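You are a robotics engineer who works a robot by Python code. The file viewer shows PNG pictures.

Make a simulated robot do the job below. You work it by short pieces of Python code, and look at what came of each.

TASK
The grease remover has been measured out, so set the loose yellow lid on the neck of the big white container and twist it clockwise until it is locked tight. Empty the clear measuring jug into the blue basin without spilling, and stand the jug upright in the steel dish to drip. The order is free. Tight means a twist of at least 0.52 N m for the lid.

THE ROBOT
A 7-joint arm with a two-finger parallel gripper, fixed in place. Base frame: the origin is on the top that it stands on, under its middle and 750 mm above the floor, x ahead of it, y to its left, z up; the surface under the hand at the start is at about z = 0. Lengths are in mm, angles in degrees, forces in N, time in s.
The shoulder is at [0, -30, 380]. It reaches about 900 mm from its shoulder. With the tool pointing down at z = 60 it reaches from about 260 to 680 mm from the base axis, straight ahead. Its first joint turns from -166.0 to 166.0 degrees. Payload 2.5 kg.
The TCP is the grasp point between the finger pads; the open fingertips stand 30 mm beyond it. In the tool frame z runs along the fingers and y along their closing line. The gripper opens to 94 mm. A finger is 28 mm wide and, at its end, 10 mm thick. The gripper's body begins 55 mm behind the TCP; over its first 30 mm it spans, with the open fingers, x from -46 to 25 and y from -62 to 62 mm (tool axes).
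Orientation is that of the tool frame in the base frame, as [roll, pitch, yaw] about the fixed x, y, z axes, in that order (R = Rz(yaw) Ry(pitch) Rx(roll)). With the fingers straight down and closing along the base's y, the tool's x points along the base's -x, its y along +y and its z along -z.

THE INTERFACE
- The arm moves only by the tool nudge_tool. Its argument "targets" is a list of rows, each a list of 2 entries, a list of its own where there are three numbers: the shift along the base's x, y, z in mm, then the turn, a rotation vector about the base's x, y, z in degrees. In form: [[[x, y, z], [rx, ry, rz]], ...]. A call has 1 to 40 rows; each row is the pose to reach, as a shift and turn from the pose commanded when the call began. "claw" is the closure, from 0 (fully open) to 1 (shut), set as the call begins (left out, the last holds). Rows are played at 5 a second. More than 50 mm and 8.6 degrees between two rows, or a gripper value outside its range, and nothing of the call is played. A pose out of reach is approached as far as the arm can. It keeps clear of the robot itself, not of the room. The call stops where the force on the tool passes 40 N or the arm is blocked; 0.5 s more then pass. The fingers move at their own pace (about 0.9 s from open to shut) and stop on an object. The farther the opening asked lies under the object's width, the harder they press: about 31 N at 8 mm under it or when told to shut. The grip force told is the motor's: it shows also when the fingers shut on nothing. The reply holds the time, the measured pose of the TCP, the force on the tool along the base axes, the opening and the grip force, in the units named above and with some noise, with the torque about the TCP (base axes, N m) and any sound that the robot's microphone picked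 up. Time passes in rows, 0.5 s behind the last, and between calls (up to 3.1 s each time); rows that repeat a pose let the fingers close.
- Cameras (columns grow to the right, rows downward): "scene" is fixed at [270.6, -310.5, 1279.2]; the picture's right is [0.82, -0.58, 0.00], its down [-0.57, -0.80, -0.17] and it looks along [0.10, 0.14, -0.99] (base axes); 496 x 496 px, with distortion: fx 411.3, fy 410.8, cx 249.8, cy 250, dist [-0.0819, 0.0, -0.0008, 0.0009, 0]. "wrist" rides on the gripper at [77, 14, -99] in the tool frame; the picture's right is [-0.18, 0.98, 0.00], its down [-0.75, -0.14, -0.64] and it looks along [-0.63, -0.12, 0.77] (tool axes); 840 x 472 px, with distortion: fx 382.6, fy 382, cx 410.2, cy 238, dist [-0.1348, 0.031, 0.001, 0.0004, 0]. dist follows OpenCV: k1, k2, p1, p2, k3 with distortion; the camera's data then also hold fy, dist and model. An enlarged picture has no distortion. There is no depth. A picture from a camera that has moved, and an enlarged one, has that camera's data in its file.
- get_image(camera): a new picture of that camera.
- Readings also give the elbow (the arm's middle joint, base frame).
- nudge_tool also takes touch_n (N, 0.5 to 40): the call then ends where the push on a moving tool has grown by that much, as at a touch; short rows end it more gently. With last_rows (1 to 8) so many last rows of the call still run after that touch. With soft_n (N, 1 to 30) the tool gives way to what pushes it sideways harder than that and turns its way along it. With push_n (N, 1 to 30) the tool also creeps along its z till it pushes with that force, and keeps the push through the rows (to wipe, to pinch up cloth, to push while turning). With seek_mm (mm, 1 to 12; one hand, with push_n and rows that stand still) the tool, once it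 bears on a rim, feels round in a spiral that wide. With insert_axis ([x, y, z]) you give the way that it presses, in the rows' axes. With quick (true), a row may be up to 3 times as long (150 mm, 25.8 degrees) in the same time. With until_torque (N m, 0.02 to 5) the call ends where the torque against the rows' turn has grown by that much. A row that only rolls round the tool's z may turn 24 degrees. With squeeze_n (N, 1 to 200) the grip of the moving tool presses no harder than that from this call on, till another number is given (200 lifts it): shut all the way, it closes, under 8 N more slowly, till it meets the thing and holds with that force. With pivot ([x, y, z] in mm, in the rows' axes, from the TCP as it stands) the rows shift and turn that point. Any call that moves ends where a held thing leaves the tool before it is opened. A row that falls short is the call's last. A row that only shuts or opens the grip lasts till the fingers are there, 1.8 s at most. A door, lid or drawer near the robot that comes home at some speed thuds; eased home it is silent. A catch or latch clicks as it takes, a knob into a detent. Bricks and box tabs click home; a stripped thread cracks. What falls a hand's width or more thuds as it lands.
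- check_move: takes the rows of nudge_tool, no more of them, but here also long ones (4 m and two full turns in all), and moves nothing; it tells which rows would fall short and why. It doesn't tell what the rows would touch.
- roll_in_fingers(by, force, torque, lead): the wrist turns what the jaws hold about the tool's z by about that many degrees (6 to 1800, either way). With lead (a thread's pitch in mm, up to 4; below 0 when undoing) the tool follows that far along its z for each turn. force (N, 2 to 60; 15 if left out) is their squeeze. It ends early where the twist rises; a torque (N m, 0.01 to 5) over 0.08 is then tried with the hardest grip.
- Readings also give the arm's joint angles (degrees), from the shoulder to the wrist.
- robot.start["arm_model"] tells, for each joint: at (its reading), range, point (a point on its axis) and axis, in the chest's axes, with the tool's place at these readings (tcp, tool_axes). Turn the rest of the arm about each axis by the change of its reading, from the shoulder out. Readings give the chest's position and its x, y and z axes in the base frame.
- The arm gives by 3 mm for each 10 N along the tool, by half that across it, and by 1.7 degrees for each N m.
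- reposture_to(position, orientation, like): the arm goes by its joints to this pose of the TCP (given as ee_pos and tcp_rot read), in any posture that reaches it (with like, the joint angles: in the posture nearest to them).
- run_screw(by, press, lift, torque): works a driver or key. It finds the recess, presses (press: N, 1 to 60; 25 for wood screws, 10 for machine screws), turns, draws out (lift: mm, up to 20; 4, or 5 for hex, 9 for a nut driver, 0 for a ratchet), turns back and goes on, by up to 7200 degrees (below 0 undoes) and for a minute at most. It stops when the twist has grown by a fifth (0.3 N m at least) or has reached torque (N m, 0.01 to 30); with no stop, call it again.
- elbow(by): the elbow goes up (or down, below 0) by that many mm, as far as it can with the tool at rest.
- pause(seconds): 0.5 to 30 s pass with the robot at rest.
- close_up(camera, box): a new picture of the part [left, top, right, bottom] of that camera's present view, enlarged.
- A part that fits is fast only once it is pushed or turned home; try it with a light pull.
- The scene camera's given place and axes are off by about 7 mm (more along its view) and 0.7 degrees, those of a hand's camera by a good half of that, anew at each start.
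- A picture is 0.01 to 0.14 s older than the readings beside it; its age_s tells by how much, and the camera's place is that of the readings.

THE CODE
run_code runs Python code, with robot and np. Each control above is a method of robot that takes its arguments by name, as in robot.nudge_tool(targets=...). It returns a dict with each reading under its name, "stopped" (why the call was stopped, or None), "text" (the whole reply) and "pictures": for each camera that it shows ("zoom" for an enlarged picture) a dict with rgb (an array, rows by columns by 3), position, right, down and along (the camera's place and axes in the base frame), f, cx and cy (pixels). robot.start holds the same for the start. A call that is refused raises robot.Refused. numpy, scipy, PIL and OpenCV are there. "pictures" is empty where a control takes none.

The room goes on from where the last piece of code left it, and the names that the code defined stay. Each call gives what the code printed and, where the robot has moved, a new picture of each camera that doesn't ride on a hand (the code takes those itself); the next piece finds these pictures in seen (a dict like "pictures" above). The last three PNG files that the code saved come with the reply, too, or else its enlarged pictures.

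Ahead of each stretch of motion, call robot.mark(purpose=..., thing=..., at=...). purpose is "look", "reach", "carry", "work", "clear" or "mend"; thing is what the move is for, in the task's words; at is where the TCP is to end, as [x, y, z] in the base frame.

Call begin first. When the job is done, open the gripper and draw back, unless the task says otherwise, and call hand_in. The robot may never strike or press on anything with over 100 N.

Request:
begin()

```text
The code runs in /workdir/runs/start0.
clock: 0.0
ee_pos: [174.3, -371.4, 415.7]
tcp_rot: [-180.0, 0.0, 180.0]
force: [-0.5, 0.9, 0.1]
moment: [0.0, 0.05, 0.0]
opening: 94.2
grasp_force: 0.0
joint angles: [61.4, 6.5, -1.7, 111.3, 0.2, 62.2, -63.2]
elbow: [37.0, -100.5, 741.4]
chest position: [-0.5, -0.2, 379.5]
chest axes: [[1.0, 0.0002, 0.0], [-0.0002, 1.0, 0.0], [0.0, 0.0, 1.0]]
at 0 s; pictures: scene
```

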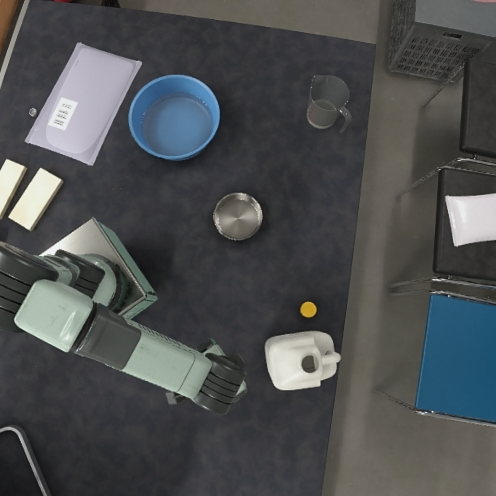

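```python
from PIL import Image
import cv2, json
print({k:(v if k!='pictures' else None) for k,v in robot.start.items()})
p=robot.start['pictures']['scene']
print({k:v for k,v in p.items() if k!='rgb'})
def save(p,name):
    Image.fromarray(np.asarray(p['rgb']).astype(np.uint8)).save(name)
Z={}
for n,b in dict(jug=[288,60,372,144],cont=[250,290,360,400],dish=[198,176,278,256]).items():
    r=robot.close_up(camera='scene',box=b)
    Z[n]=r['pictures']['zoom']
    print({k:v for k,v in Z[n].items() if k!='rgb'},Z[n]['rgb'].shape)
    save(Z[n],n+'.png')
```

```text
{'stopped': None, 'text': 'clock: 0.0\nee_pos: [174.3, -371.4, 415.7]\ntcp_rot: [-180.0, 0.0, 180.0]\nforce: [-0.5, 0.9, 0.1]\nmoment: [0.0, 0.05, 0.0]\nopening: 94.2\ngrasp_force: 0.0\njoint angles: [61.4, 6.5, -1.7, 111.3, 0.2, 62.2, -63.2]\nelbow: [37.0, -100.5, 741.4]\nchest position: [-0.5, -0.2, 379.5]\nchest axes: [[1.0, 0.0002, 0.0], [-0.0002, 1.0, 0.0], [0.0, 0.0, 1.0]]', 'clock': 0.0, 'ee_pos': [174.3, -371.4, 415.7], 'tcp_rot': [-180.0, 0.0, 180.0], 'force': [-0.5, 0.9, 0.1], 'moment': [0.0, 0.05, 0.0], 'opening': 94.2, 'grasp_force': 0.0, 'joint angles': [61.4, 6.5, -1.7, 111.3, 0.2, 62.2, -63.2], 'elbow': [37.0, -100.5, 741.4], 'chest position': [-0.5, -0.2, 379.5], 'chest axes': [[1.0, 0.0002, 0.0], [-0.0002, 1.0, 0.0], [0.0, 0.0, 1.0]], 'pictures': None, 'arm_model': {'at': [61.38, 6.51, -1.71, 111.3, 0.24, 62.19, -63.19], 'range': [[-164.0, 164.0], [-84.0, 118.0], [-147.0, 147.0], [2.0, 147.0], [-164.0, 164.0], [-115.0, 115.0], [-172.0, 172.0]], 'point': [[0.0, -30.0, -110.0], [0.0, -30.0, 0.0], [6.0, -40.9, 109.0], [36.6, -99.4, 359.1], [86.0, -196.8, 343.7], [174.0, -370.8, 240.8], [174.1, -370.8, 170.8]], 'axis': [[0.0, 0.0, -1.0], [0.8778, 0.4791, 0.0], [0.0543, -0.0995, 0.9936], [0.8916, 0.4529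, -0.0034], [0.3992, -0.7893, -0.4665], [0.8924, 0.4512, 0.0003], [0.0003, 0.0001, -1.0]], 'slides': [False, False, False, False, False, False, False], 'tcp': [174.1, -370.8, 35.8], 'tool_axes': [[-1.0, -0.0002, -0.0003], [-0.0002, 1.0, 0.0001], [0.0003, 0.0001, -1.0]]}}
{'position': array([ 270.6, -310.5, 1279.2]), 'right': array([ 0.8156, -0.5786,  0.    ]), 'down': array([-0.5702, -0.8036, -0.1705]), 'along': array([ 0.0987,  0.1391, -0.9854]), 'f': 411.3, 'cx': 249.8, 'cy': 250.0, 'fy': 410.8, 'dist': array([-0.0819,  0.    , -0.0008,  0.0009,  0.    ]), 'model': 'radial', 'age_s': 0.046}
{'position': array([ 270.6, -310.5, 1279.2]), 'right': array([ 0.8156, -0.5786,  0.    ]), 'down': array([-0.5702, -0.8036, -0.1705]), 'along': array([ 0.0987,  0.1391, -0.9854]), 'f': 2313.0, 'cx': -212.1, 'cy': 1096.2, 'age_s': 0.046} (496, 496, 3)
{'position': array([ 270.6, -310.5, 1279.2]), 'right': array([ 0.8156, -0.5786,  0.    ]), 'down': array([-0.5702, -0.8036, -0.1705]), 'along': array([ 0.0987,  0.1391, -0.9854]), 'f': 1807.9, 'cx': 1.2, 'cy': -176.2, 'age_s': 0.046} (496, 496, 3)
{'position': array([ 270.6, -310.5, 1279.2]), 'right': array([ 0.8156, -0.5786,  0.    ]), 'down': array([-0.5702, -0.8036, -0.1705]), 'along': array([ 0.0987,  0.1391, -0.9854]), 'f': 2538.6, 'cx': 321.3, 'cy': 458.9, 'age_s': 0.046} (496, 496, 3)
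at 0 s; pictures: jug.png, cont.png, dish.png
```

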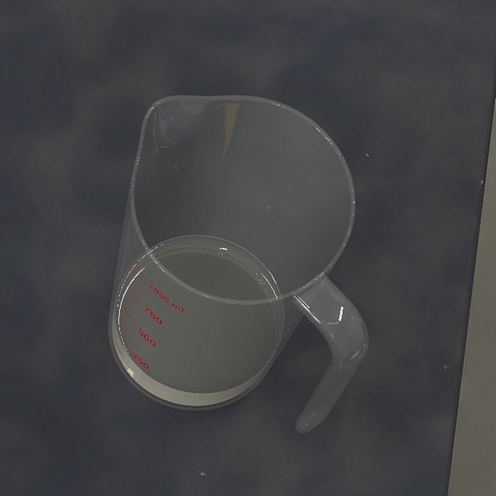

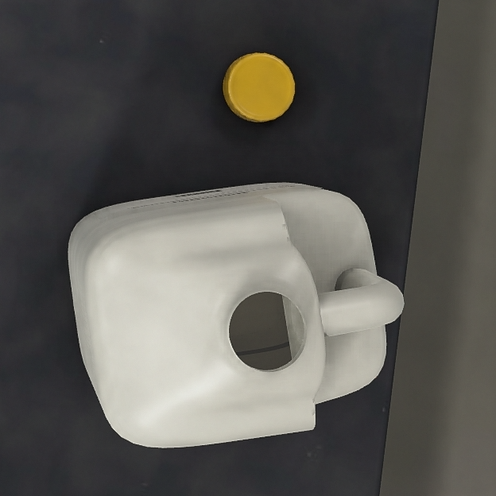

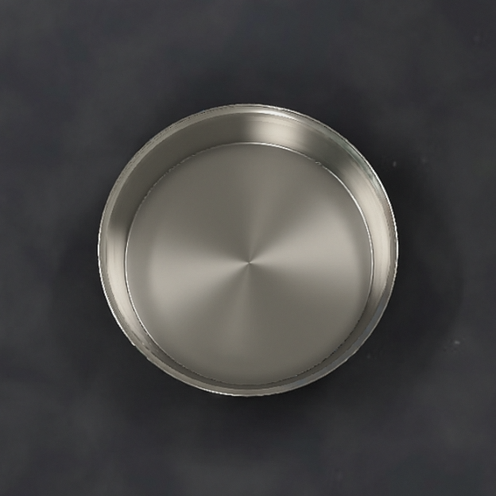

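```python
from scipy.spatial.transform import Rotation as Ro
from scipy.optimize import least_squares
np.set_printoptions(precision=2,suppress=True,linewidth=150)
def ray(p,u,v):
    K=np.array([[p['f'],0,p['cx']],[0,p.get('fy',p['f']),p['cy']],[0,0,1.]])
    if 'dist' in p and p['dist'] is not None:
        xy=cv2.undistortPointsIter(np.array([[[u,v]]],float),K,np.array(p['dist'],float),None,None,(3,100,1e-9))[0,0]
    else: xy=np.array([(u-p['cx'])/K[0,0],(v-p['cy'])/K[1,1]])
    d=np.array(p['right'])*xy[0]+np.array(p['down'])*xy[1]+np.array(p['along'])
    return np.array(p['position'],float),d/np.linalg.norm(d)
def onz(p,u,v,z):
    o,d=ray(p,u,v); return o+d*(z-o[2])/d[2]
def proj(p,P):
    P=np.atleast_2d(P)-np.array(p['position'])
    x=P@p['right']/(P@p['along']); y=P@p['down']/(P@p['along'])
    if 'dist' in p and p['dist'] is not None:
        k1,k2,p1,p2,k3=p['dist']; r2=x*x+y*y; s=1+k1*r2+k2*r2**2+k3*r2**3
        x,y=x*s+2*p1*x*y+p2*(r2+2*x*x), y*s+p1*(r2+2*y*y)+2*p2*x*y
    return np.c_[x*p['f']+p['cx'],y*p.get('fy',p['f'])+p['cy']]
def tri(*obs):
    A=np.zeros((3,3));b=np.zeros(3);rs=[]
    for p,u,v in obs:
        o,d=ray(p,u,v);M=np.eye(3)-np.outer(d,d);A+=M;b+=M@o;rs.append((o,M))
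    X=np.linalg.solve(A,b);return X,[round(float(np.linalg.norm(M@(X-o))),1) for o,M in rs]
W0=robot.get_image(camera='wrist')['pictures']['wrist']
print({k:v for k,v in W0.items() if k!='rgb'})
save(W0,'w0.png')
for n,b in dict(basin=[118,62,230,174],arm=[130,300,270,440]).items():
    r=robot.close_up(camera='scene',box=b)
    Z[n]=r['pictures']['zoom']
    save(Z[n],n+'.png')
print('dish',onz(Z['dish'],248,263,2),onz(Z['dish'],125,263,2),onz(Z['dish'],372,263,2))
print('lid',onz(Z['cont'],262,87,20),onz(Z['cont'],229,87,20),onz(Z['cont'],295,87,20))
for z in (200,250,300):print('neck',onz(Z['cont'],267,331,z),np.linalg.norm(onz(Z['cont'],228,331,z)-onz(Z['cont'],306,331,z)))
print('jug base',onz(Z['jug'],197,326,0))
for z in (100,130,160):print('rim',onz(Z['jug'],243,199,z),np.linalg.norm(onz(Z['jug'],131,199,z)-onz(Z['jug'],355,199,z)))
```

```text
{'position': array([  96.8, -354.9,  514.7]), 'right': array([0.18, 0.98, 0.  ]), 'down': array([ 0.75, -0.14,  0.64]), 'along': array([ 0.63, -0.12, -0.77]), 'f': 382.6, 'cx': 410.2, 'cy': 238.0, 'fy': 382.0, 'dist': array([-0.13,  0.03,  0.  ,  0.  ,  0.  ]), 'model': 'radial', 'age_s': 0.041}
dish [427.13 -24.36   2.  ] [375.21  12.47   2.  ] [479.46 -61.49   2.  ]
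lid [ 436.81 -386.98   20.  ] [ 418.25 -373.81   20.  ] [ 455.36 -400.14   20.  ]
neck [ 331.85 -489.54  200.  ] 45.062962095552436
neck [ 329.01 -481.24  250.  ] 42.97516733575113
neck [ 326.18 -472.95  300.  ] 40.88737257594974
jug base [866.82 108.75   0.  ]
rim [886.78 121.75 100.  ] 124.22687303429574
rim [871.1  110.75 130.  ] 121.06642002290772
rim [855.43  99.76 160.  ] 117.9059670115196
at 0 s; pictures: w0.png, basin.png, arm.png
```

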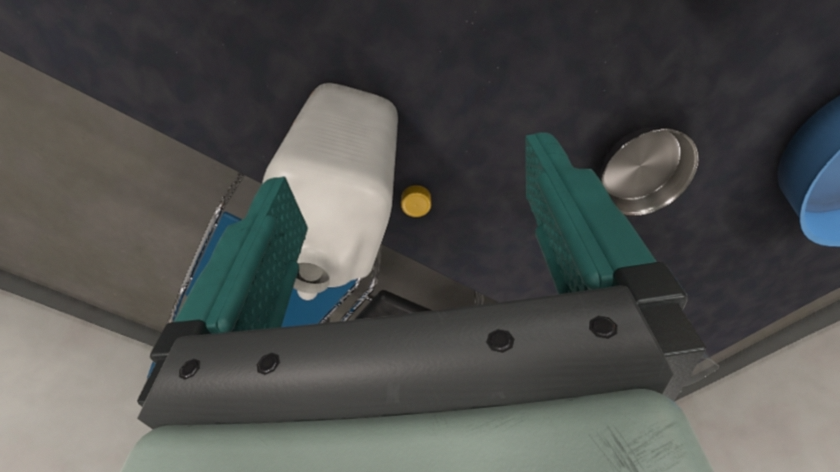

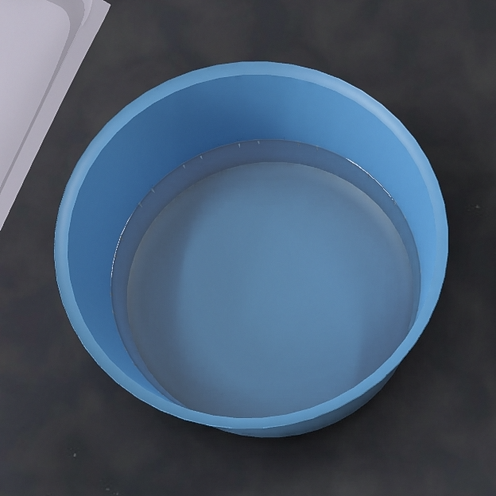

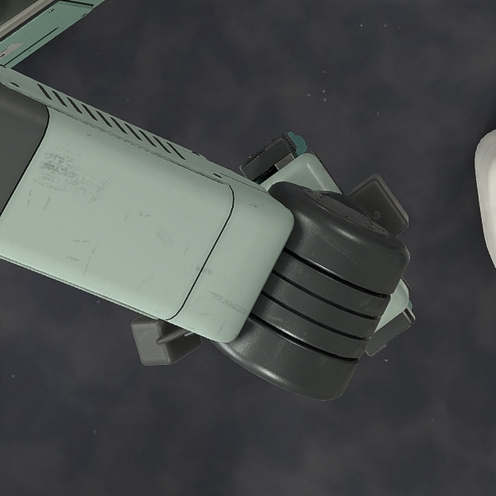

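```python
for n,b in dict(wneck=[270,230,370,310],wlid=[376,162,456,242],wdish=[590,110,710,230]).items():
    r=robot.close_up(camera='wrist',box=b)
    Z[n]=r['pictures']['zoom']
    print({k:v for k,v in Z[n].items() if k!='rgb'},Z[n]['rgb'].shape)
    save(Z[n],n+'.png')
```

```text
{'position': array([  96.8, -354.9,  514.7]), 'right': array([0.18, 0.98, 0.  ]), 'down': array([ 0.75, -0.14,  0.64]), 'along': array([ 0.63, -0.12, -0.77]), 'f': 2215.4, 'cx': 952.0, 'cy': 47.7, 'age_s': 0.041} (475, 840, 3)
{'position': array([  96.8, -354.9,  514.7]), 'right': array([0.18, 0.98, 0.  ]), 'down': array([ 0.75, -0.14,  0.64]), 'along': array([ 0.63, -0.12, -0.77]), 'f': 2250.0, 'cx': 385.4, 'cy': 451.0, 'age_s': 0.041} (475, 840, 3)
{'position': array([  96.8, -354.9,  514.7]), 'right': array([0.18, 0.98, 0.  ]), 'down': array([ 0.75, -0.14,  0.64]), 'along': array([ 0.63, -0.12, -0.77]), 'f': 1357.5, 'cx': -496.2, 'cy': 504.0, 'age_s': 0.041} (475, 840, 3)
at 0 s; pictures: wneck.png, wlid.png, wdish.png
```

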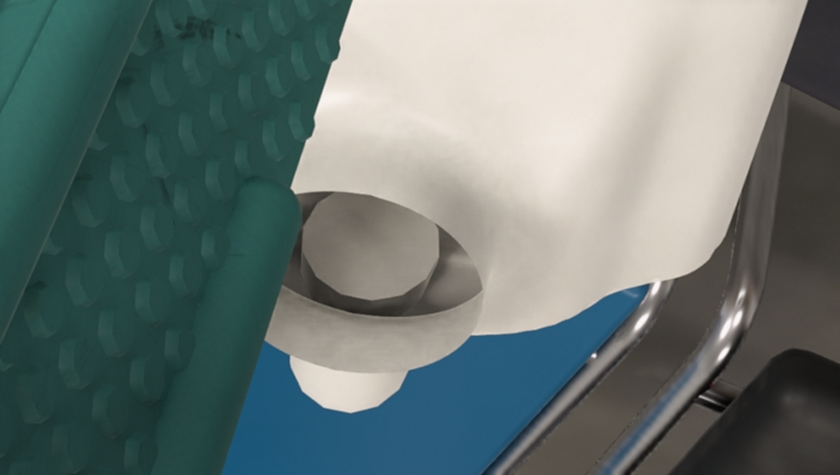

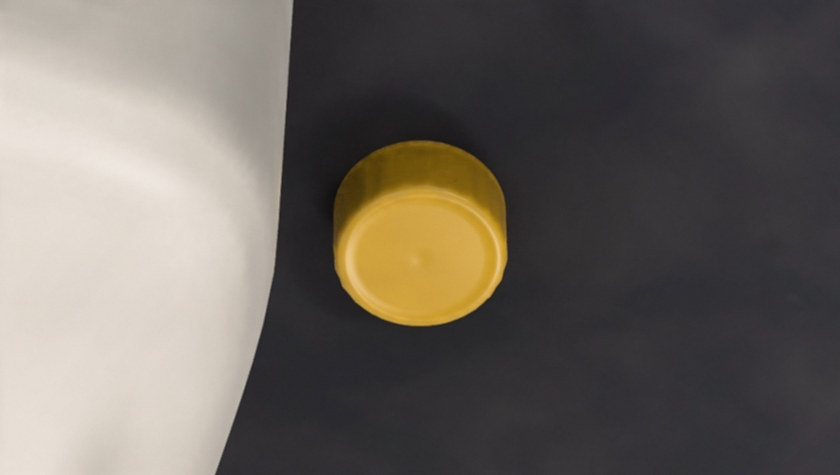

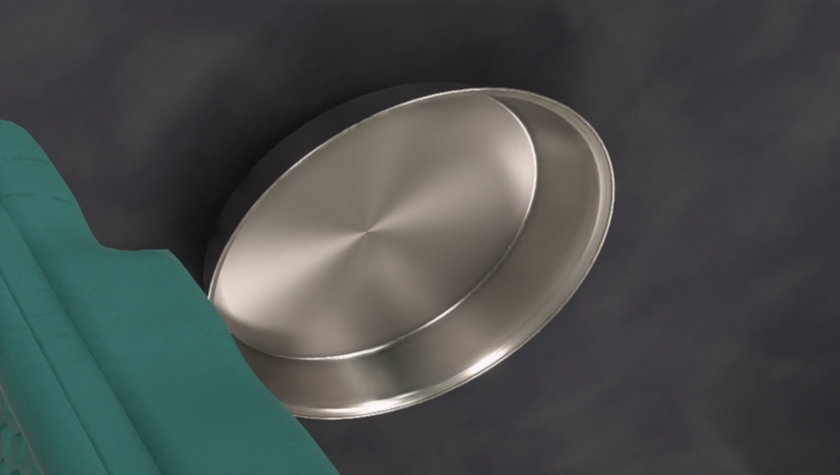

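```python
print('dish',tri((Z['dish'],248,263),(Z['wdish'],367,232)))
print('lid top',tri((Z['cont'],262,87),(Z['wlid'],420,260)))
print('neck',tri((Z['cont'],267,331),(Z['wneck'],368,310)), tri((Z['cont'],267,331),(Z['wneck'],372,254)))
print('wrist only dish',onz(Z['wdish'],367,232,2),'lid',onz(Z['wlid'],420,260,22),onz(Z['wlid'],335,260,22),onz(Z['wlid'],507,260,22))
print(onz(Z['wlid'],420,141,0),onz(Z['wlid'],420,326,22))
print(W0['right'].tolist(),W0['along'].tolist())
for n,b in dict(neck=[290,345,328,383],lid=[290,292,328,330],jug2=[300,70,356,138]).items():
    r=robot.close_up(camera='scene',box=b)
    Z[n]=r['pictures']['zoom']
    save(Z[n],n+'.png')
```

```text
dish (array([434.4 , -34.52,  -0.38]), [12.7, 12.7])
lid top (array([ 434.76, -397.12,   29.09]), [10.7, 10.7])
neck (array([ 324.91, -481.35,  282.05]), [5.8, 5.8]) (array([ 325.61, -483.58,  269.09]), [5.9, 5.9])
wrist only dish [439.01 -47.19   2.  ] lid [ 439.14 -408.61   22.  ] [ 434.97 -430.9    22.  ] [ 443.41 -385.8    22.  ]
[ 416.23 -404.29    0.  ] [ 460.76 -412.42   22.  ]
[0.183, 0.9831, 0.0012] [0.6316, -0.1166, -0.7665]
at 0 s; pictures: neck.png, lid.png, jug2.png
```

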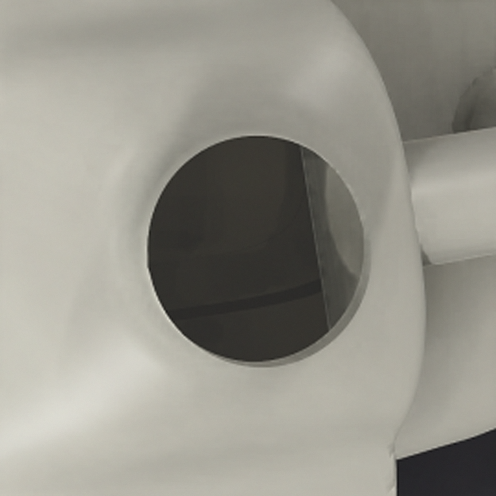

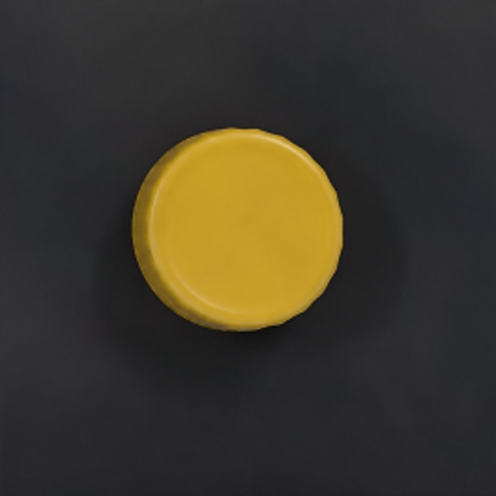

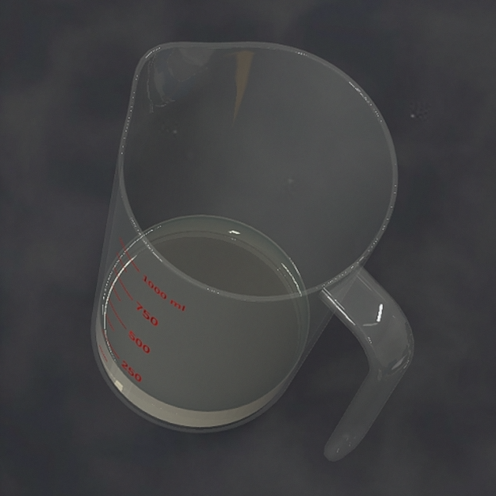

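```python
def zoom(cam,b,n,up=1):
    r=robot.close_up(camera=cam,box=[int(x) for x in b]); Z[n]=r['pictures']['zoom']
    im=Image.fromarray(np.asarray(Z[n]['rgb']).astype(np.uint8))
    if up!=1: im=im.resize((im.width*up,im.height*up),Image.LANCZOS)
    im.save(n+'.png'); return Z[n]
zoom('scene',[160,330,255,425],'hand0',2)
zoom('wrist',[190,165,350,335],'fL')
zoom('wrist',[500,120,660,300],'fR')
```

```text
at 0 s; pictures: hand0.png, fL.png, fR.png
```

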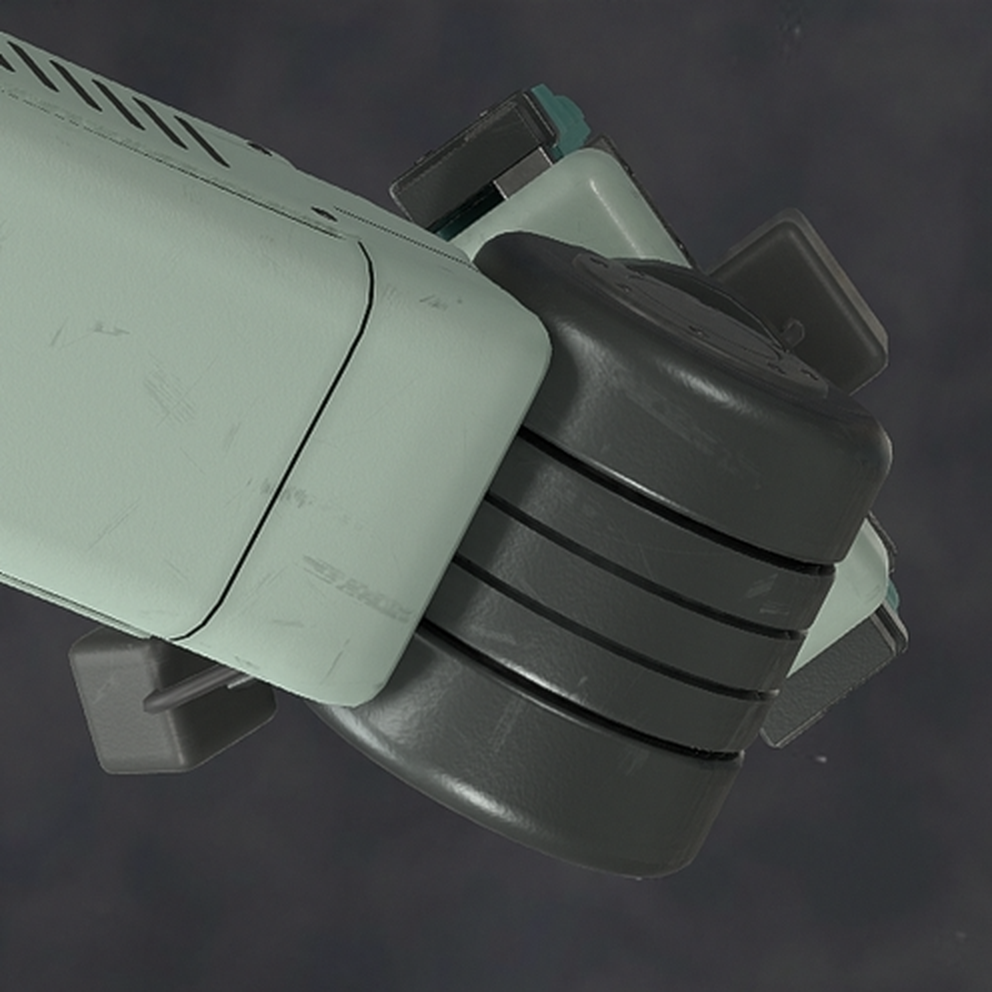

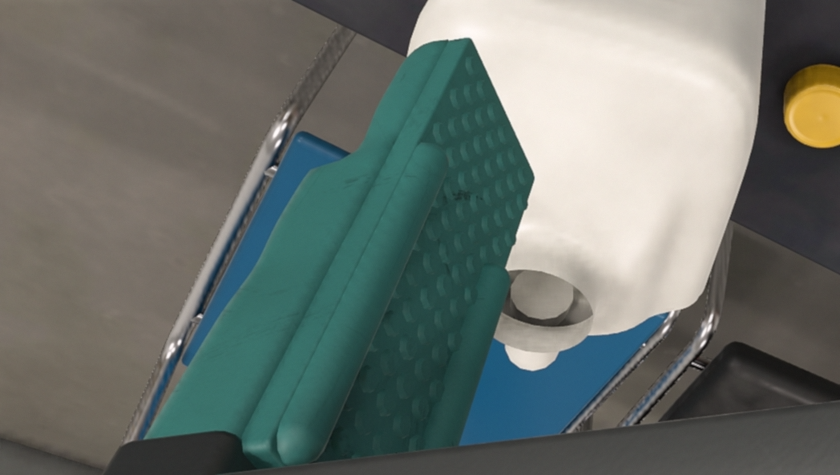

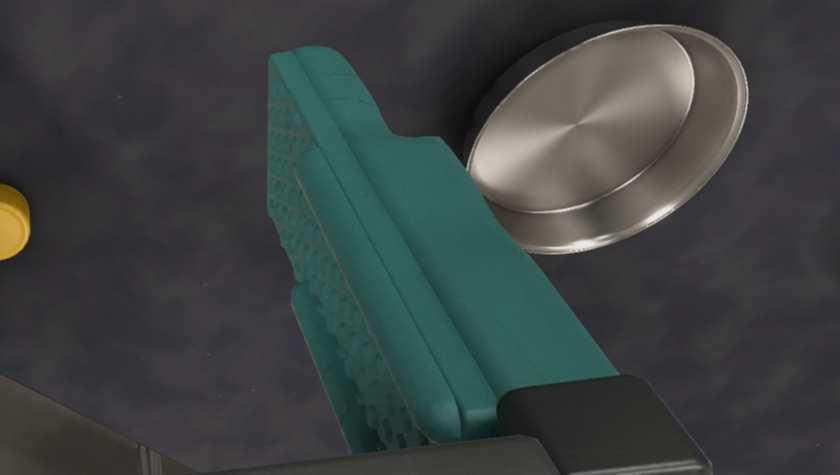

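```python
def Rof(r): return Ro.from_euler('xyz',r['tcp_rot'],degrees=True).as_matrix()
def totool(p,r):
    R=Rof(r);q=dict(p);q['position']=R.T@(np.array(p['position'])-np.array(r['ee_pos']))
    for k in('right','down','along'):q[k]=R.T@np.array(p[k])
    return q
S0=robot.start
fl=totool(Z['fL'],S0);fr=totool(Z['fR'],S0)
print(fl['position'],fl['right'].tolist(),fl['along'].tolist())
def onplane(p,u,v,n,c):
    o,d=ray(p,u,v);n=np.array(n,float);return o+d*(c-o@n)/(d@n)
for a,b in [((470,39),(270,55)),((534,179),(268,207)),((430,143),(308,146)),((495,266),(298,285)),((290,464),(450,441))]:
    print(onplane(fl,*a,[0,1,0],-47.1),onplane(fr,*b,[0,1,0],47.1))
AM=S0['arm_model'];ch=np.array([0,0,380.])
q0=np.array(AM['at']);PT=np.array(AM['point']);AX=np.array(AM['axis']);AX/=np.linalg.norm(AX,axis=1)[:,None];RG=np.array(AM['range'])
def fk(q,allp=False):
    R=np.eye(3);t=np.zeros(3);pts=[];axs=[]
    for i in range(7):
        pts.append(R@PT[i]+t+ch);axs.append(R@AX[i])
        Ri=Ro.from_rotvec(AX[i]*np.radians(q[i]-q0[i])).as_matrix()
        t=t+R@(PT[i]-Ri@PT[i]);R=R@Ri
    P=R@np.array(AM['tcp'])+t+ch;Rt=R@np.array(AM['tool_axes']).T
    return (P,Rt,np.array(pts),np.array(axs)) if allp else (P,Rt)
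for e in (2,5,10,15,20,25,30,40):
    P,R,pts,_=fk([0,90,0,e,0,0,0],True);print(e,np.linalg.norm(pts[5]-pts[1]),np.linalg.norm(P-pts[5]))
# hand outline from the scene camera
h=Z['hand0']
for nm,(u,v),z in [('box a',(795,208),520),('box b',(888,345),520),('carrier+y a',(530,90),470),('carrier+y b',(390,190),470),('carrier-y a',(908,645),470),('carrier-y b',(775,748),470),('cam',(70,655),530),('cam',(105,772),530),('wr',(890,450),621),('wr',(690,865),621),('wr',(490,240),621),('wr',(320,715),621),('body',(595,150),520),('body',(888,570),520)]:
    print(nm,onz(h,u/2,v/2,z)-np.array(S0['ee_pos']))
```

```text
[ 77.5  16.5 -99. ] [-0.18299999999999988, 0.9831, -0.0012000000000001202] [-0.6316, -0.11659999999999981, 0.7665]
[  9.92 -47.1   32.56] [12.43 47.1  28.29]
[-17.18 -47.1   32.44] [-14.05  47.1   28.26]
[  8.11 -47.1    8.91] [ 9.41 47.1   7.61]
[-14.69 -47.1    8.9 ] [-15.37  47.1    9.57]
[  6.51 -47.1  -40.63] [  6.65  47.1  -40.84]
2 691.1321601294394 205.00002682759254
5 692.5324993384974 205.00002682759256
10 693.8150856157899 205.0000268275925
15 693.7816121757539 205.0000268275925
20 692.4321434119009 205.00002682759248
25 689.7692754327145 205.00002682759254
30 685.7981316947112 205.00002682759256
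40 673.9640917908301 205.00002682759256
box a [ 45.89  31.84 104.3 ]
box b [ 45.76   2.88 104.3 ]
carrier+y a [13.83 77.27 54.3 ]
carrier+y b [-18.47  77.33  54.3 ]
carrier-y a [ 14.11 -47.5   54.3 ]
carrier-y b [-16.73 -48.15  54.3 ]
cam [-99.15  43.17 114.3 ]
cam [-104.83   23.55  114.3 ]
wr [ 43.73  -2.32 205.3 ]
wr [-15.75 -34.16 205.3 ]
wr [ 11.34  59.07 205.3 ]
wr [-49.24  16.08 205.3 ]
body [ 22.48  60.85 104.3 ]
body [ 23.61 -28.45 104.3 ]
at 0 s; pictures: none, as the robot has not moved
```

```python
from scipy.interpolate import CubicSpline, PchipInterpolator
from scipy.spatial.transform import Slerp
def Rdown(yaw): return Ro.from_euler('xyz',[180,0,yaw],degrees=True).as_matrix()
cur=dict(S0); CP=np.array(S0['ee_pos'],float); CR=Rof(S0)
LOG=[]
def path(wps,step=42,ang=7.5,ease=True,P0=None,R0=None,nmin=2):
    """wps: list of (pos,R). smooth curve through them -> list of absolute poses"""
    P=np.array([CP if P0 is None else P0]+[np.array(w[0],float) for w in wps]);Rs=Ro.from_matrix([CR if R0 is None else R0]+[w[1] for w in wps])
    d=np.maximum(np.linalg.norm(np.diff(P,axis=0),axis=1)/step,np.degrees((Rs[1:]*Rs[:-1].inv()).magnitude())/ang)+1e-6
    s=np.r_[0,np.cumsum(d)];f=PchipInterpolator(s,P);g=Slerp(s,Rs)
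    ss=np.linspace(0,s[-1],600);pp=f(ss);rr=g(ss)
    c=np.r_[0,np.cumsum(np.maximum(np.linalg.norm(np.diff(pp,axis=0),axis=1)/step,np.degrees((rr[1:]*rr[:-1].inv()).magnitude())/ang)+1e-9)]
    n=max(nmin,int(np.ceil(c[-1])))
    while True:
        k=np.arange(n)+.5
        w=np.minimum(1,np.minimum(k,n-k)/(2.5 if ease is True else ease)+.1) if ease else np.ones(n)
        if w.max()/w.sum()*c[-1]<=1.0001:break
        n+=1
    t=np.clip(np.interp(np.cumsum(w)/w.sum()*c[-1],c,ss),0,s[-1])
    return [(f(x),g(x).as_matrix()) for x in t]
def rows(poses):
    out=[];prev=np.zeros(3)
    for P,R in poses:
        v=Ro.from_matrix(R@CR.T).as_rotvec(degrees=True);a=np.linalg.norm(v)
        if a>1e-6:
            alt=v-360*v/a
            if np.linalg.norm(alt-prev)<np.linalg.norm(v-prev): v=alt
        prev=v;out.append([[round(float(x),2) for x in P-CP],[round(float(x),3) for x in v]])
    return out
def go(poses,**kw):
    global cur,CP,CR
    r=robot.nudge_tool(targets=rows(poses),**kw);cur=r;LOG.append(r)
    if r['stopped'] or 'push_n' in kw or 'soft_n' in kw: CP=np.array(r['ee_pos'],float);CR=Rof(r)
    else: CP=np.array(poses[-1][0],float);CR=poses[-1][1]
    print(len(poses),'rows;',r['text']);return r
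def wpic(n):
    p=robot.get_image(camera='wrist')['pictures']['wrist'];Z[n]=p;save(p,n+'.png');return p
ps=path([([320,-365,385],Rdown(152)),([425,-388,270],Rdown(122)),([438,-402,125],Rdown(112))])
print(robot.check_move(targets=rows(ps))['text'])
robot.mark(purpose='reach',thing='yellow lid',at=[438,-405,35])
r1=go(ps,claw=0.25)
wpic('w1')
```

```text
every row is in reach
14 rows; clock: 3.3
ee_pos: [437.9, -402.6, 124.4]
tcp_rot: [180.0, -0.2, 112.0]
force: [0.3, -0.6, 0.4]
moment: [-0.03, 0.0, -0.03]
opening: 70.9
grasp_force: 0.0
joint angles: [36.3, 57.8, -6.6, 80.1, 8.5, 42.6, 21.8]
elbow: [264.0, -228.1, 542.6]
joints allow a turn about the tool's z of: [180.0, -240.0]
chest position: [-0.5, -0.2, 379.5]
chest axes: [[1.0, 0.0, 0.0], [0.0, 1.0, 0.0], [0.0, 0.0, 1.0]]
at 3 s; pictures: scene, w1.png
```

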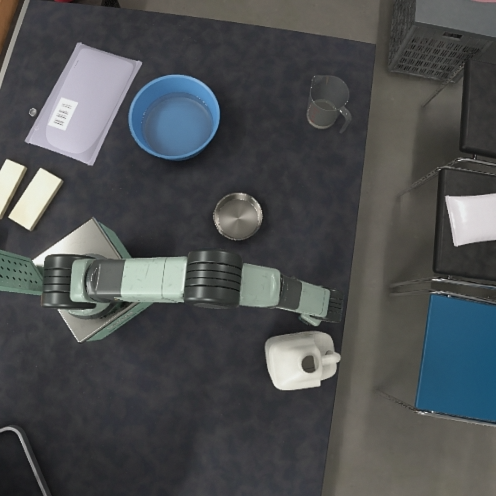

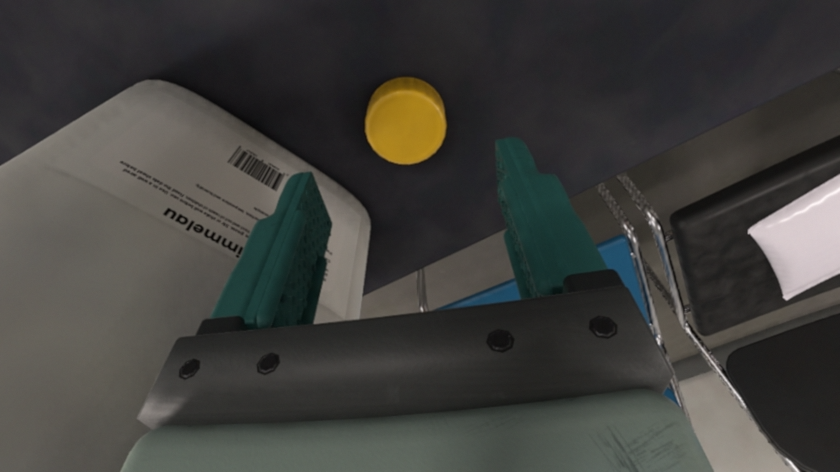

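```python
zoom('wrist',[350,65,460,175],'wlid1')
zoom('wrist',[230,160,370,335],'fL1')
zoom('wrist',[470,125,610,305],'fR1')
```

```text
at 3 s; pictures: wlid1.png, fL1.png, fR1.png
```

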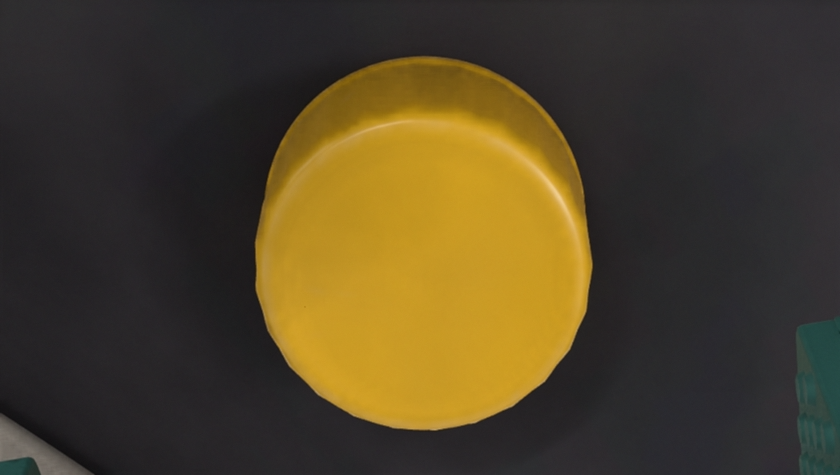

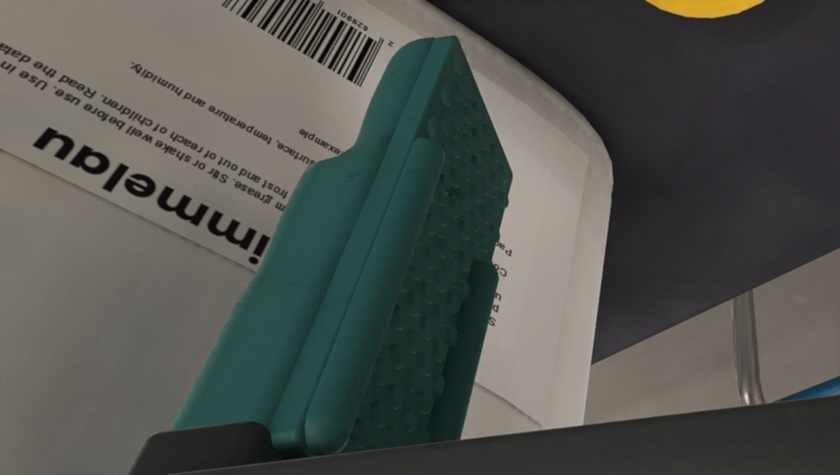

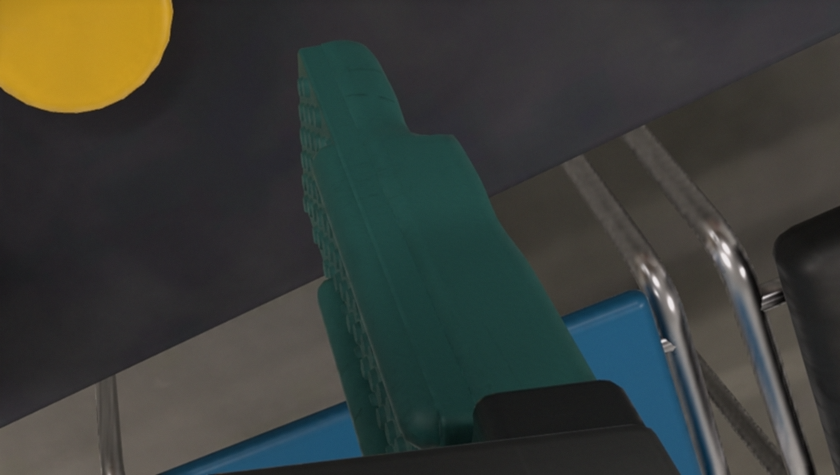

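```python
zoom('scene',[255,265,365,395],'hand1',2)
```

```text
at 3 s; pictures: hand1.png
```

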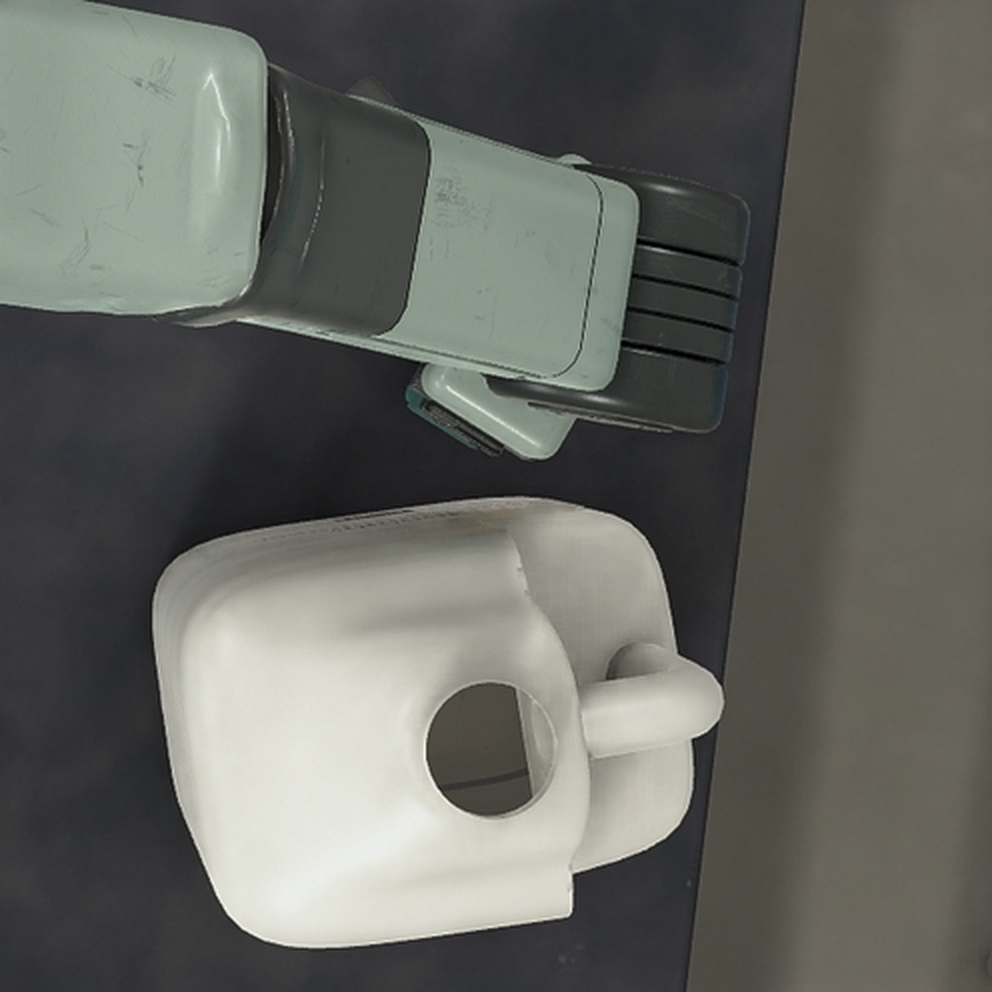

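```python
CAM0=totool(W0,S0)
Cm=np.c_[CAM0['right'],CAM0['down'],CAM0['along']];Ct=CAM0['position']
print(totool(Z['wlid1'],r1)['position'],totool(Z['fL1'],r1)['position'],totool(Z['fL1'],r1)['along'].tolist())
def iswrist(p): return np.linalg.norm(np.array(p['position'])-[270.6,-310.5,1279.2])>50
def toolpose(p):
    R=np.c_[p['right'],p['down'],p['along']]@Cm.T;return np.array(p['position'])-R@Ct,R
def cor(p,x=None,tool=False):
    x=CAL if x is None else x;q=dict(p)
    if iswrist(p):
        P,R=(np.zeros(3),np.eye(3)) if tool else toolpose(p)
        M=R@Ro.from_rotvec(x[0:3],degrees=True).as_matrix()@Cm;q['position']=P+R@(Ct+x[3:6])
    else:
        M=Ro.from_rotvec(x[6:9],degrees=True).as_matrix()@np.c_[p['right'],p['down'],p['along']];q['position']=np.array(p['position'])+x[9:12]
    q['right'],q['down'],q['along']=M.T;return q
def ycontour(p):
    im=np.asarray(p['rgb']).astype(int);m=((im[...,0]-im[...,2])>35).astype(np.uint8)
    c=max(cv2.findContours(m,cv2.RETR_EXTERNAL,cv2.CHAIN_APPROX_NONE)[0],key=cv2.contourArea)[:,0].astype(float);return c
def rays(p,uv):
    uv=np.atleast_2d(np.array(uv,float))
    if 'dist' in p and p['dist'] is not None: return np.array([ray(p,*a)[1] for a in uv])
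    d=np.outer((uv[:,0]-p['cx'])/p['f'],p['right'])+np.outer((uv[:,1]-p['cy'])/p['f'],p['down'])+p['along'];return d/np.linalg.norm(d,axis=1)[:,None]
def onzs(p,uv,z):
    d=rays(p,uv);o=np.array(p['position']);return o+d*((z-o[2])/d[:,2])[:,None]
def cylres(p,uv,c,r,z0,z1):
    a=onzs(p,uv,z0)[:,:2]-c;b=onzs(p,uv,z1)[:,:2]-c;e=b-a;t=np.clip(-(a*e).sum(1)/(e*e).sum(1),0,1)
    return np.linalg.norm(a+e*t[:,None],axis=1)-r
def ptres(p,uv,X):
    d=rays(p,uv)[0];v=X-p['position'];e=v-d*(v@d);return np.array([e@p['right'],e@p['down']])
LC={n:ycontour(Z[n]) for n in('wlid','wlid1','lid')};LC={n:c[::len(c)//30] for n,c in LC.items()}
FO=[('fL',-1,94.2,[(470,39),(534,179)]),('fR',1,94.2,[(270,55),(268,207)]),('fL1',-1,70.9,[(456,36),(512,174)]),('fR1',1,70.9,[(298,50)])]
def res(x):
    o=[x[0:3]/.4,x[3:6]/3,x[6:9]/.6,x[9:12]/[6,6,10]]
    lx,ly,lr,lh=x[12:16];fw,fy,fz=x[16:19];D=x[19:22]
    for n,s in(('wlid',1),('wlid1',.5),('lid',.7)): o.append(cylres(cor(Z[n],x),LC[n],x[12:14],lr,0,lh)/s/3)
    for n,sg,op,uv in FO:
        for k,a in enumerate(uv): o.append(ptres(cor(Z[n],x,True),a,np.array([fw*(1-2*k),sg*(op/2+fy),fz]))/.2)
    o.append([(fw-14)/1,fy/1,(fz-30)/1,(D[2]-2)/1.5])
    o.append(ptres(cor(Z['dish'],x),(248,263),D)/.7);o.append(ptres(cor(Z['wdish'],x),(367,232),D)/1)
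    return np.concatenate(o)
s=least_squares(res,np.r_[np.zeros(12),438,-405,23,20,14,0,30,435,-45,2]);CAL=s.x[:12];print(s.x,s.cost)
print('neck',tri((cor(Z['cont']),267,331),(cor(Z['wneck']),368,310)))
for nm,uv,z in[('base',(197,326),0),('rim',(243,199),135),('handle',(352,345),120)]: print(nm,onz(cor(Z['jug']),*uv,z))
```

```text
[ 79.38  13.92 -98.12] [ 79.38  13.92 -98.12] [-0.6329979202025693, -0.11445681495611935, 0.7656950897905264]
[   0.03    0.26    0.03    2.76   -0.37   -2.5    -0.71   -0.04   -1.19   -0.02   -3.89    0.23  435.38 -409.41   23.57   18.69   13.5     0.52
   30.25  433.55  -48.15    2.62] 8.068897113688568
neck (array([ 325.36, -493.06,  277.12]), [1.7, 1.7])
base [874.1   75.18   0.  ]
rim [875.44  76.82 135.  ]
handle [877.96 -19.36 120.  ]
at 3 s; pictures: none, as the robot has not moved
```

```python
for n in('wneck','wlid','wdish','fL','fR'): Z[n]['tp']=(np.array(S0['ee_pos']),Rof(S0))
W0['tp']=(np.array(S0['ee_pos']),Rof(S0))
for n in('w1','wlid1','fL1','fR1'): Z[n]['tp']=(np.array(r1['ee_pos']),Rof(r1))
Ct=np.array([77,14,-99.])
def toolpose(p): return p['tp']
_z=zoom;_w=wpic
def zoom(cam,b,n,up=1):
    p=_z(cam,b,n,up);p['tp']=(np.array(cur['ee_pos']),Rof(cur));return p
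def wpic(n):
    p=_w(n);p['tp']=(np.array(cur['ee_pos']),Rof(cur));return p
s=least_squares(res,s.x);CAL=s.x[:12];print(s.x,s.cost)
print('neck',tri((cor(Z['cont']),267,331),(cor(Z['wneck']),368,310)))
for nm,uv,z in[('base',(197,326),0),('rim',(243,199),135),('handle',(352,345),120)]: print(nm,onz(cor(Z['jug']),*uv,z))
for n in ('wlid','wlid1'):
    print(n,least_squares(lambda y:cylres(cor(Z[n]),LC[n],y[:2],y[2],0,y[3]),[435,-408,23,20]).x)
print(robot.get_image(camera='wrist').keys())
```

```text
[   0.15    0.02    0.09    3.73    2.5    -2.12   -0.76   -0.12   -1.17    0.31   -4.12    1.51  437.73 -410.73   23.62   18.83   13.52    0.5
   30.17  435.73  -49.07    2.63] 8.564010215036589
neck (array([ 327.32, -494.46,  276.26]), [1.7, 1.7])
base [876.93  74.7    0.  ]
rim [878.18  76.53 135.  ]
handle [880.8 -19.8 120. ]
wlid [ 436.65 -410.57   23.33   20.8 ]
wlid1 [ 437.7  -410.42   23.3    19.99]
dict_keys(['stopped', 'text', 'taken', 'pictures'])
at 3 s; pictures: none, as the robot has not moved
```

```python
robot.mark(purpose='reach',thing='yellow lid',at=[437.3,-410.4,34.5])
r=go(path([([437.3,-410,75],Rdown(112)),([437.3,-410.4,34.5],Rdown(112))],step=30))
if not r['stopped']:
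    r2=go([(CP,CR)],claw=1.0)
    wpic('w2');zoom('wrist',[320,130,520,300],'wlid2')
```

```text
6 rows; clock: 5.0
ee_pos: [438.5, -409.0, 35.0]
tcp_rot: [179.9, -0.2, 112.1]
force: [0.0, -0.5, 0.0]
moment: [0.01, 0.01, 0.0]
opening: 70.9
grasp_force: 0.1
joint angles: [37.6, 69.2, -5.8, 73.8, 9.3, 37.4, 20.9]
elbow: [278.8, -249.4, 475.3]
joints allow a turn about the tool's z of: [180.0, -230.0]
chest position: [-0.5, -0.2, 379.5]
chest axes: [[1.0, 0.0, 0.0], [0.0, 1.0, 0.0], [0.0, 0.0, 1.0]]
1 rows; clock: 6.0
ee_pos: [438.5, -408.9, 34.8]
tcp_rot: [179.9, -0.2, 112.1]
force: [0.0, 0.4, -0.2]
mean force: [-0.1, 0.02, 0.32]
moment: [0.05, 0.0, -0.02]
opening: 46.5
grasp_force: 31.0
joint angles: [37.6, 69.2, -5.8, 73.8, 9.3, 37.4, 20.9]
elbow: [278.8, -249.4, 475.3]
joints allow a turn about the tool's z of: [180.0, -230.0]
chest position: [-0.5, -0.2, 379.5]
chest axes: [[1.0, 0.0, 0.0], [0.0, 1.0, 0.0], [0.0, 0.0, 1.0]]
at 6 s; pictures: scene, w2.png, wlid2.png
```

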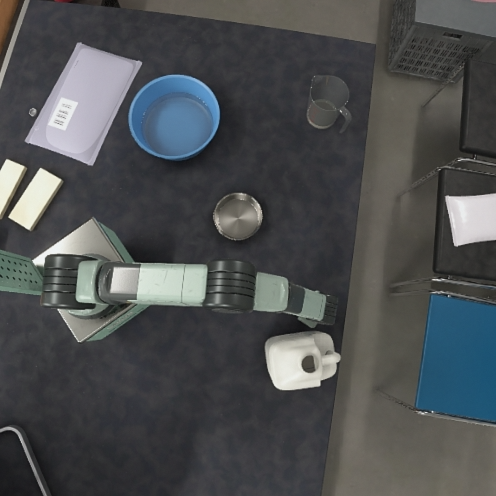

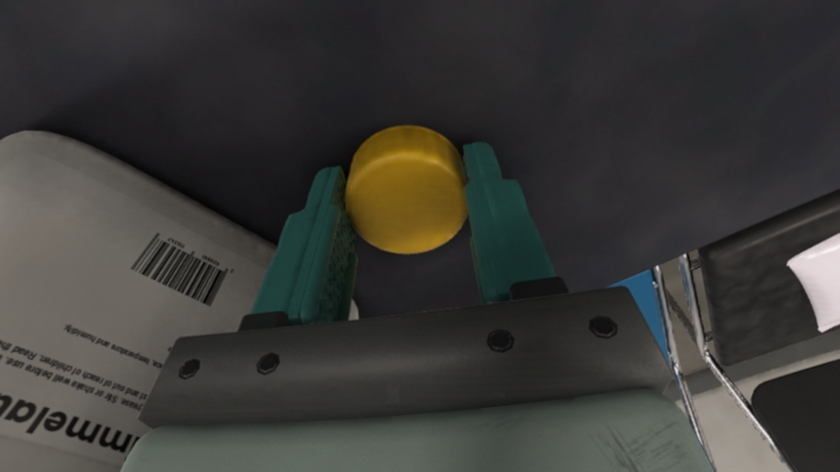

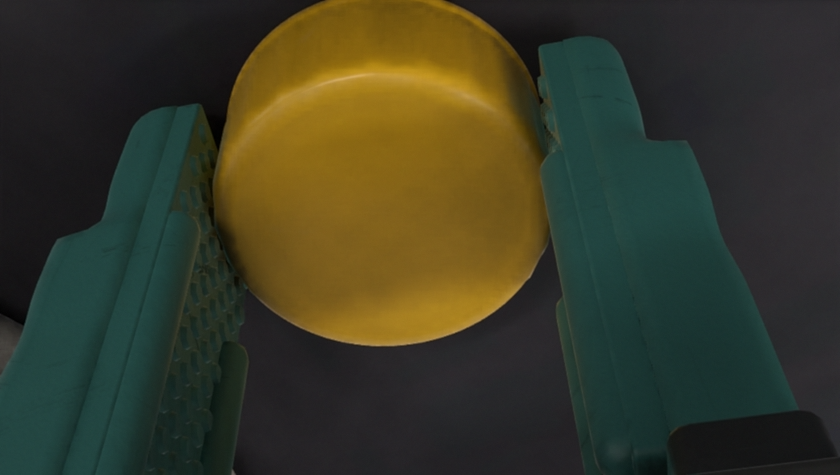

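```python
zoom('wrist',[320,110,500,270],'wlid2b')
c=ycontour(Z['wlid2b']);m=c.mean(0);c=c[np.abs(c[:,0]-m[0])<0.85*np.abs(c[:,0]-m[0]).max()][::12];LC['wlid2b']=c
for fixr in (None,23.5):
    y=least_squares(lambda y:np.r_[cylres(cor(Z['wlid2b']),c,y[:2],y[2],0,y[3]),0 if fixr is None else (y[2]-fixr)*30],[437,-410,23,20]).x
    print(y,Rof(r2).T@(np.r_[y[:2],0]-r2['ee_pos']))
print(onplane(cor(Z['wlid2'],None,True),201,104,[0,0,1],30.17),onplane(cor(Z['wlid2'],None,True),539,47,[0,0,1],30.17))
def circres(p,uv,C,r): return np.linalg.norm(onzs(p,uv,C[2])[:,:2]-C[:2],axis=1)-r
nk_s=[(257,135),(148,247),(258,366),(370,250),(181,168),(339,331),(179,329)]
nk_w=[(268,344),(300,360),(340,370),(380,373),(420,367),(450,355),(473,332),(482,305)]
y=least_squares(lambda y:np.r_[circres(cor(Z['neck']),nk_s,y[:3],y[3]),circres(cor(Z['wneck']),nk_w,y[:3],y[3])],[327,-494,276,21]);print(y.x,y.fun)
```

```text
[ 437.93 -406.54   21.73   24.13] [ 2.28  0.3  34.81]
[ 437.87 -408.79   23.49   19.57] [ 0.22 -0.6  34.8 ]
[ 13.57 -23.8   30.17] [13.52 24.01 30.17]
[ 327.34 -497.17  270.39   21.05] [-0.3  -0.17  0.33 -0.1  -0.5  -0.    0.17 -0.18 -0.12 -0.26 -0.05  0.16  0.49  0.36  0.17]
at 6 s; pictures: wlid2b.png
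```

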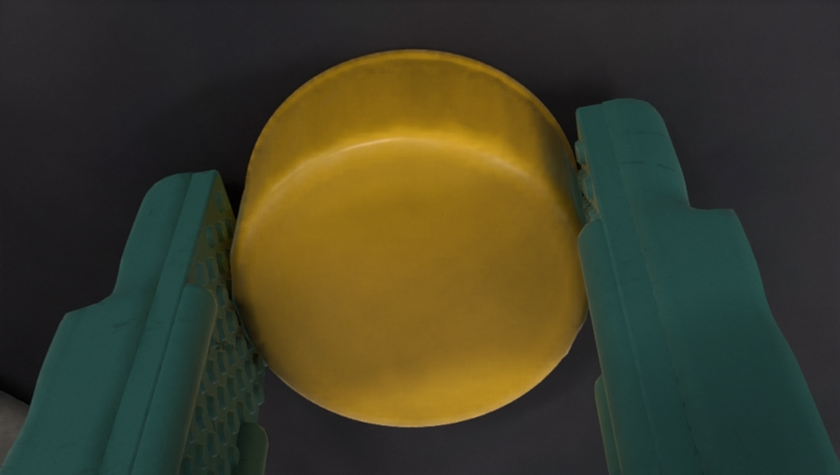

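```python
robot.mark(purpose='carry',thing='yellow lid',at=[327,-496,305])
ps=path([([440,-403,150],Rdown(124)),([436,-405,275],Rdown(160)),([402,-434,348],Rdown(207)),([339,-475,358],Rdown(250))],ang=8.2)
print(robot.check_move(targets=rows(ps))['text'])
r3=go(ps)
p=wpic('w3');u,v=proj(cor(p),[327,-496,273])[0];print(u,v)
zoom('wrist',[u-80,max(0,v-70),u+80,v+70],'wneck3')
```

```text
every row is in reach
21 rows; clock: 10.7
ee_pos: [338.6, -474.6, 359.6]
tcp_rot: [179.9, 0.3, -110.1]
force: [0.3, 0.1, 0.1]
moment: [0.0, 0.0, 0.01]
opening: 46.5
grasp_force: 30.9
joint angles: [67.9, 38.1, 25.2, 76.5, -16.1, 69.1, -111.7]
elbow: [108.6, -258.8, 648.5]
joints allow a turn about the tool's z of: [330.0, -80.0]
chest position: [-0.5, -0.2, 379.5]
chest axes: [[1.0, 0.0, 0.0], [0.0, 1.0, 0.0], [0.0, 0.0, 1.0]]
405.6169840126559 80.71259222095716
at 11 s; pictures: scene, w3.png, wneck3.png
```

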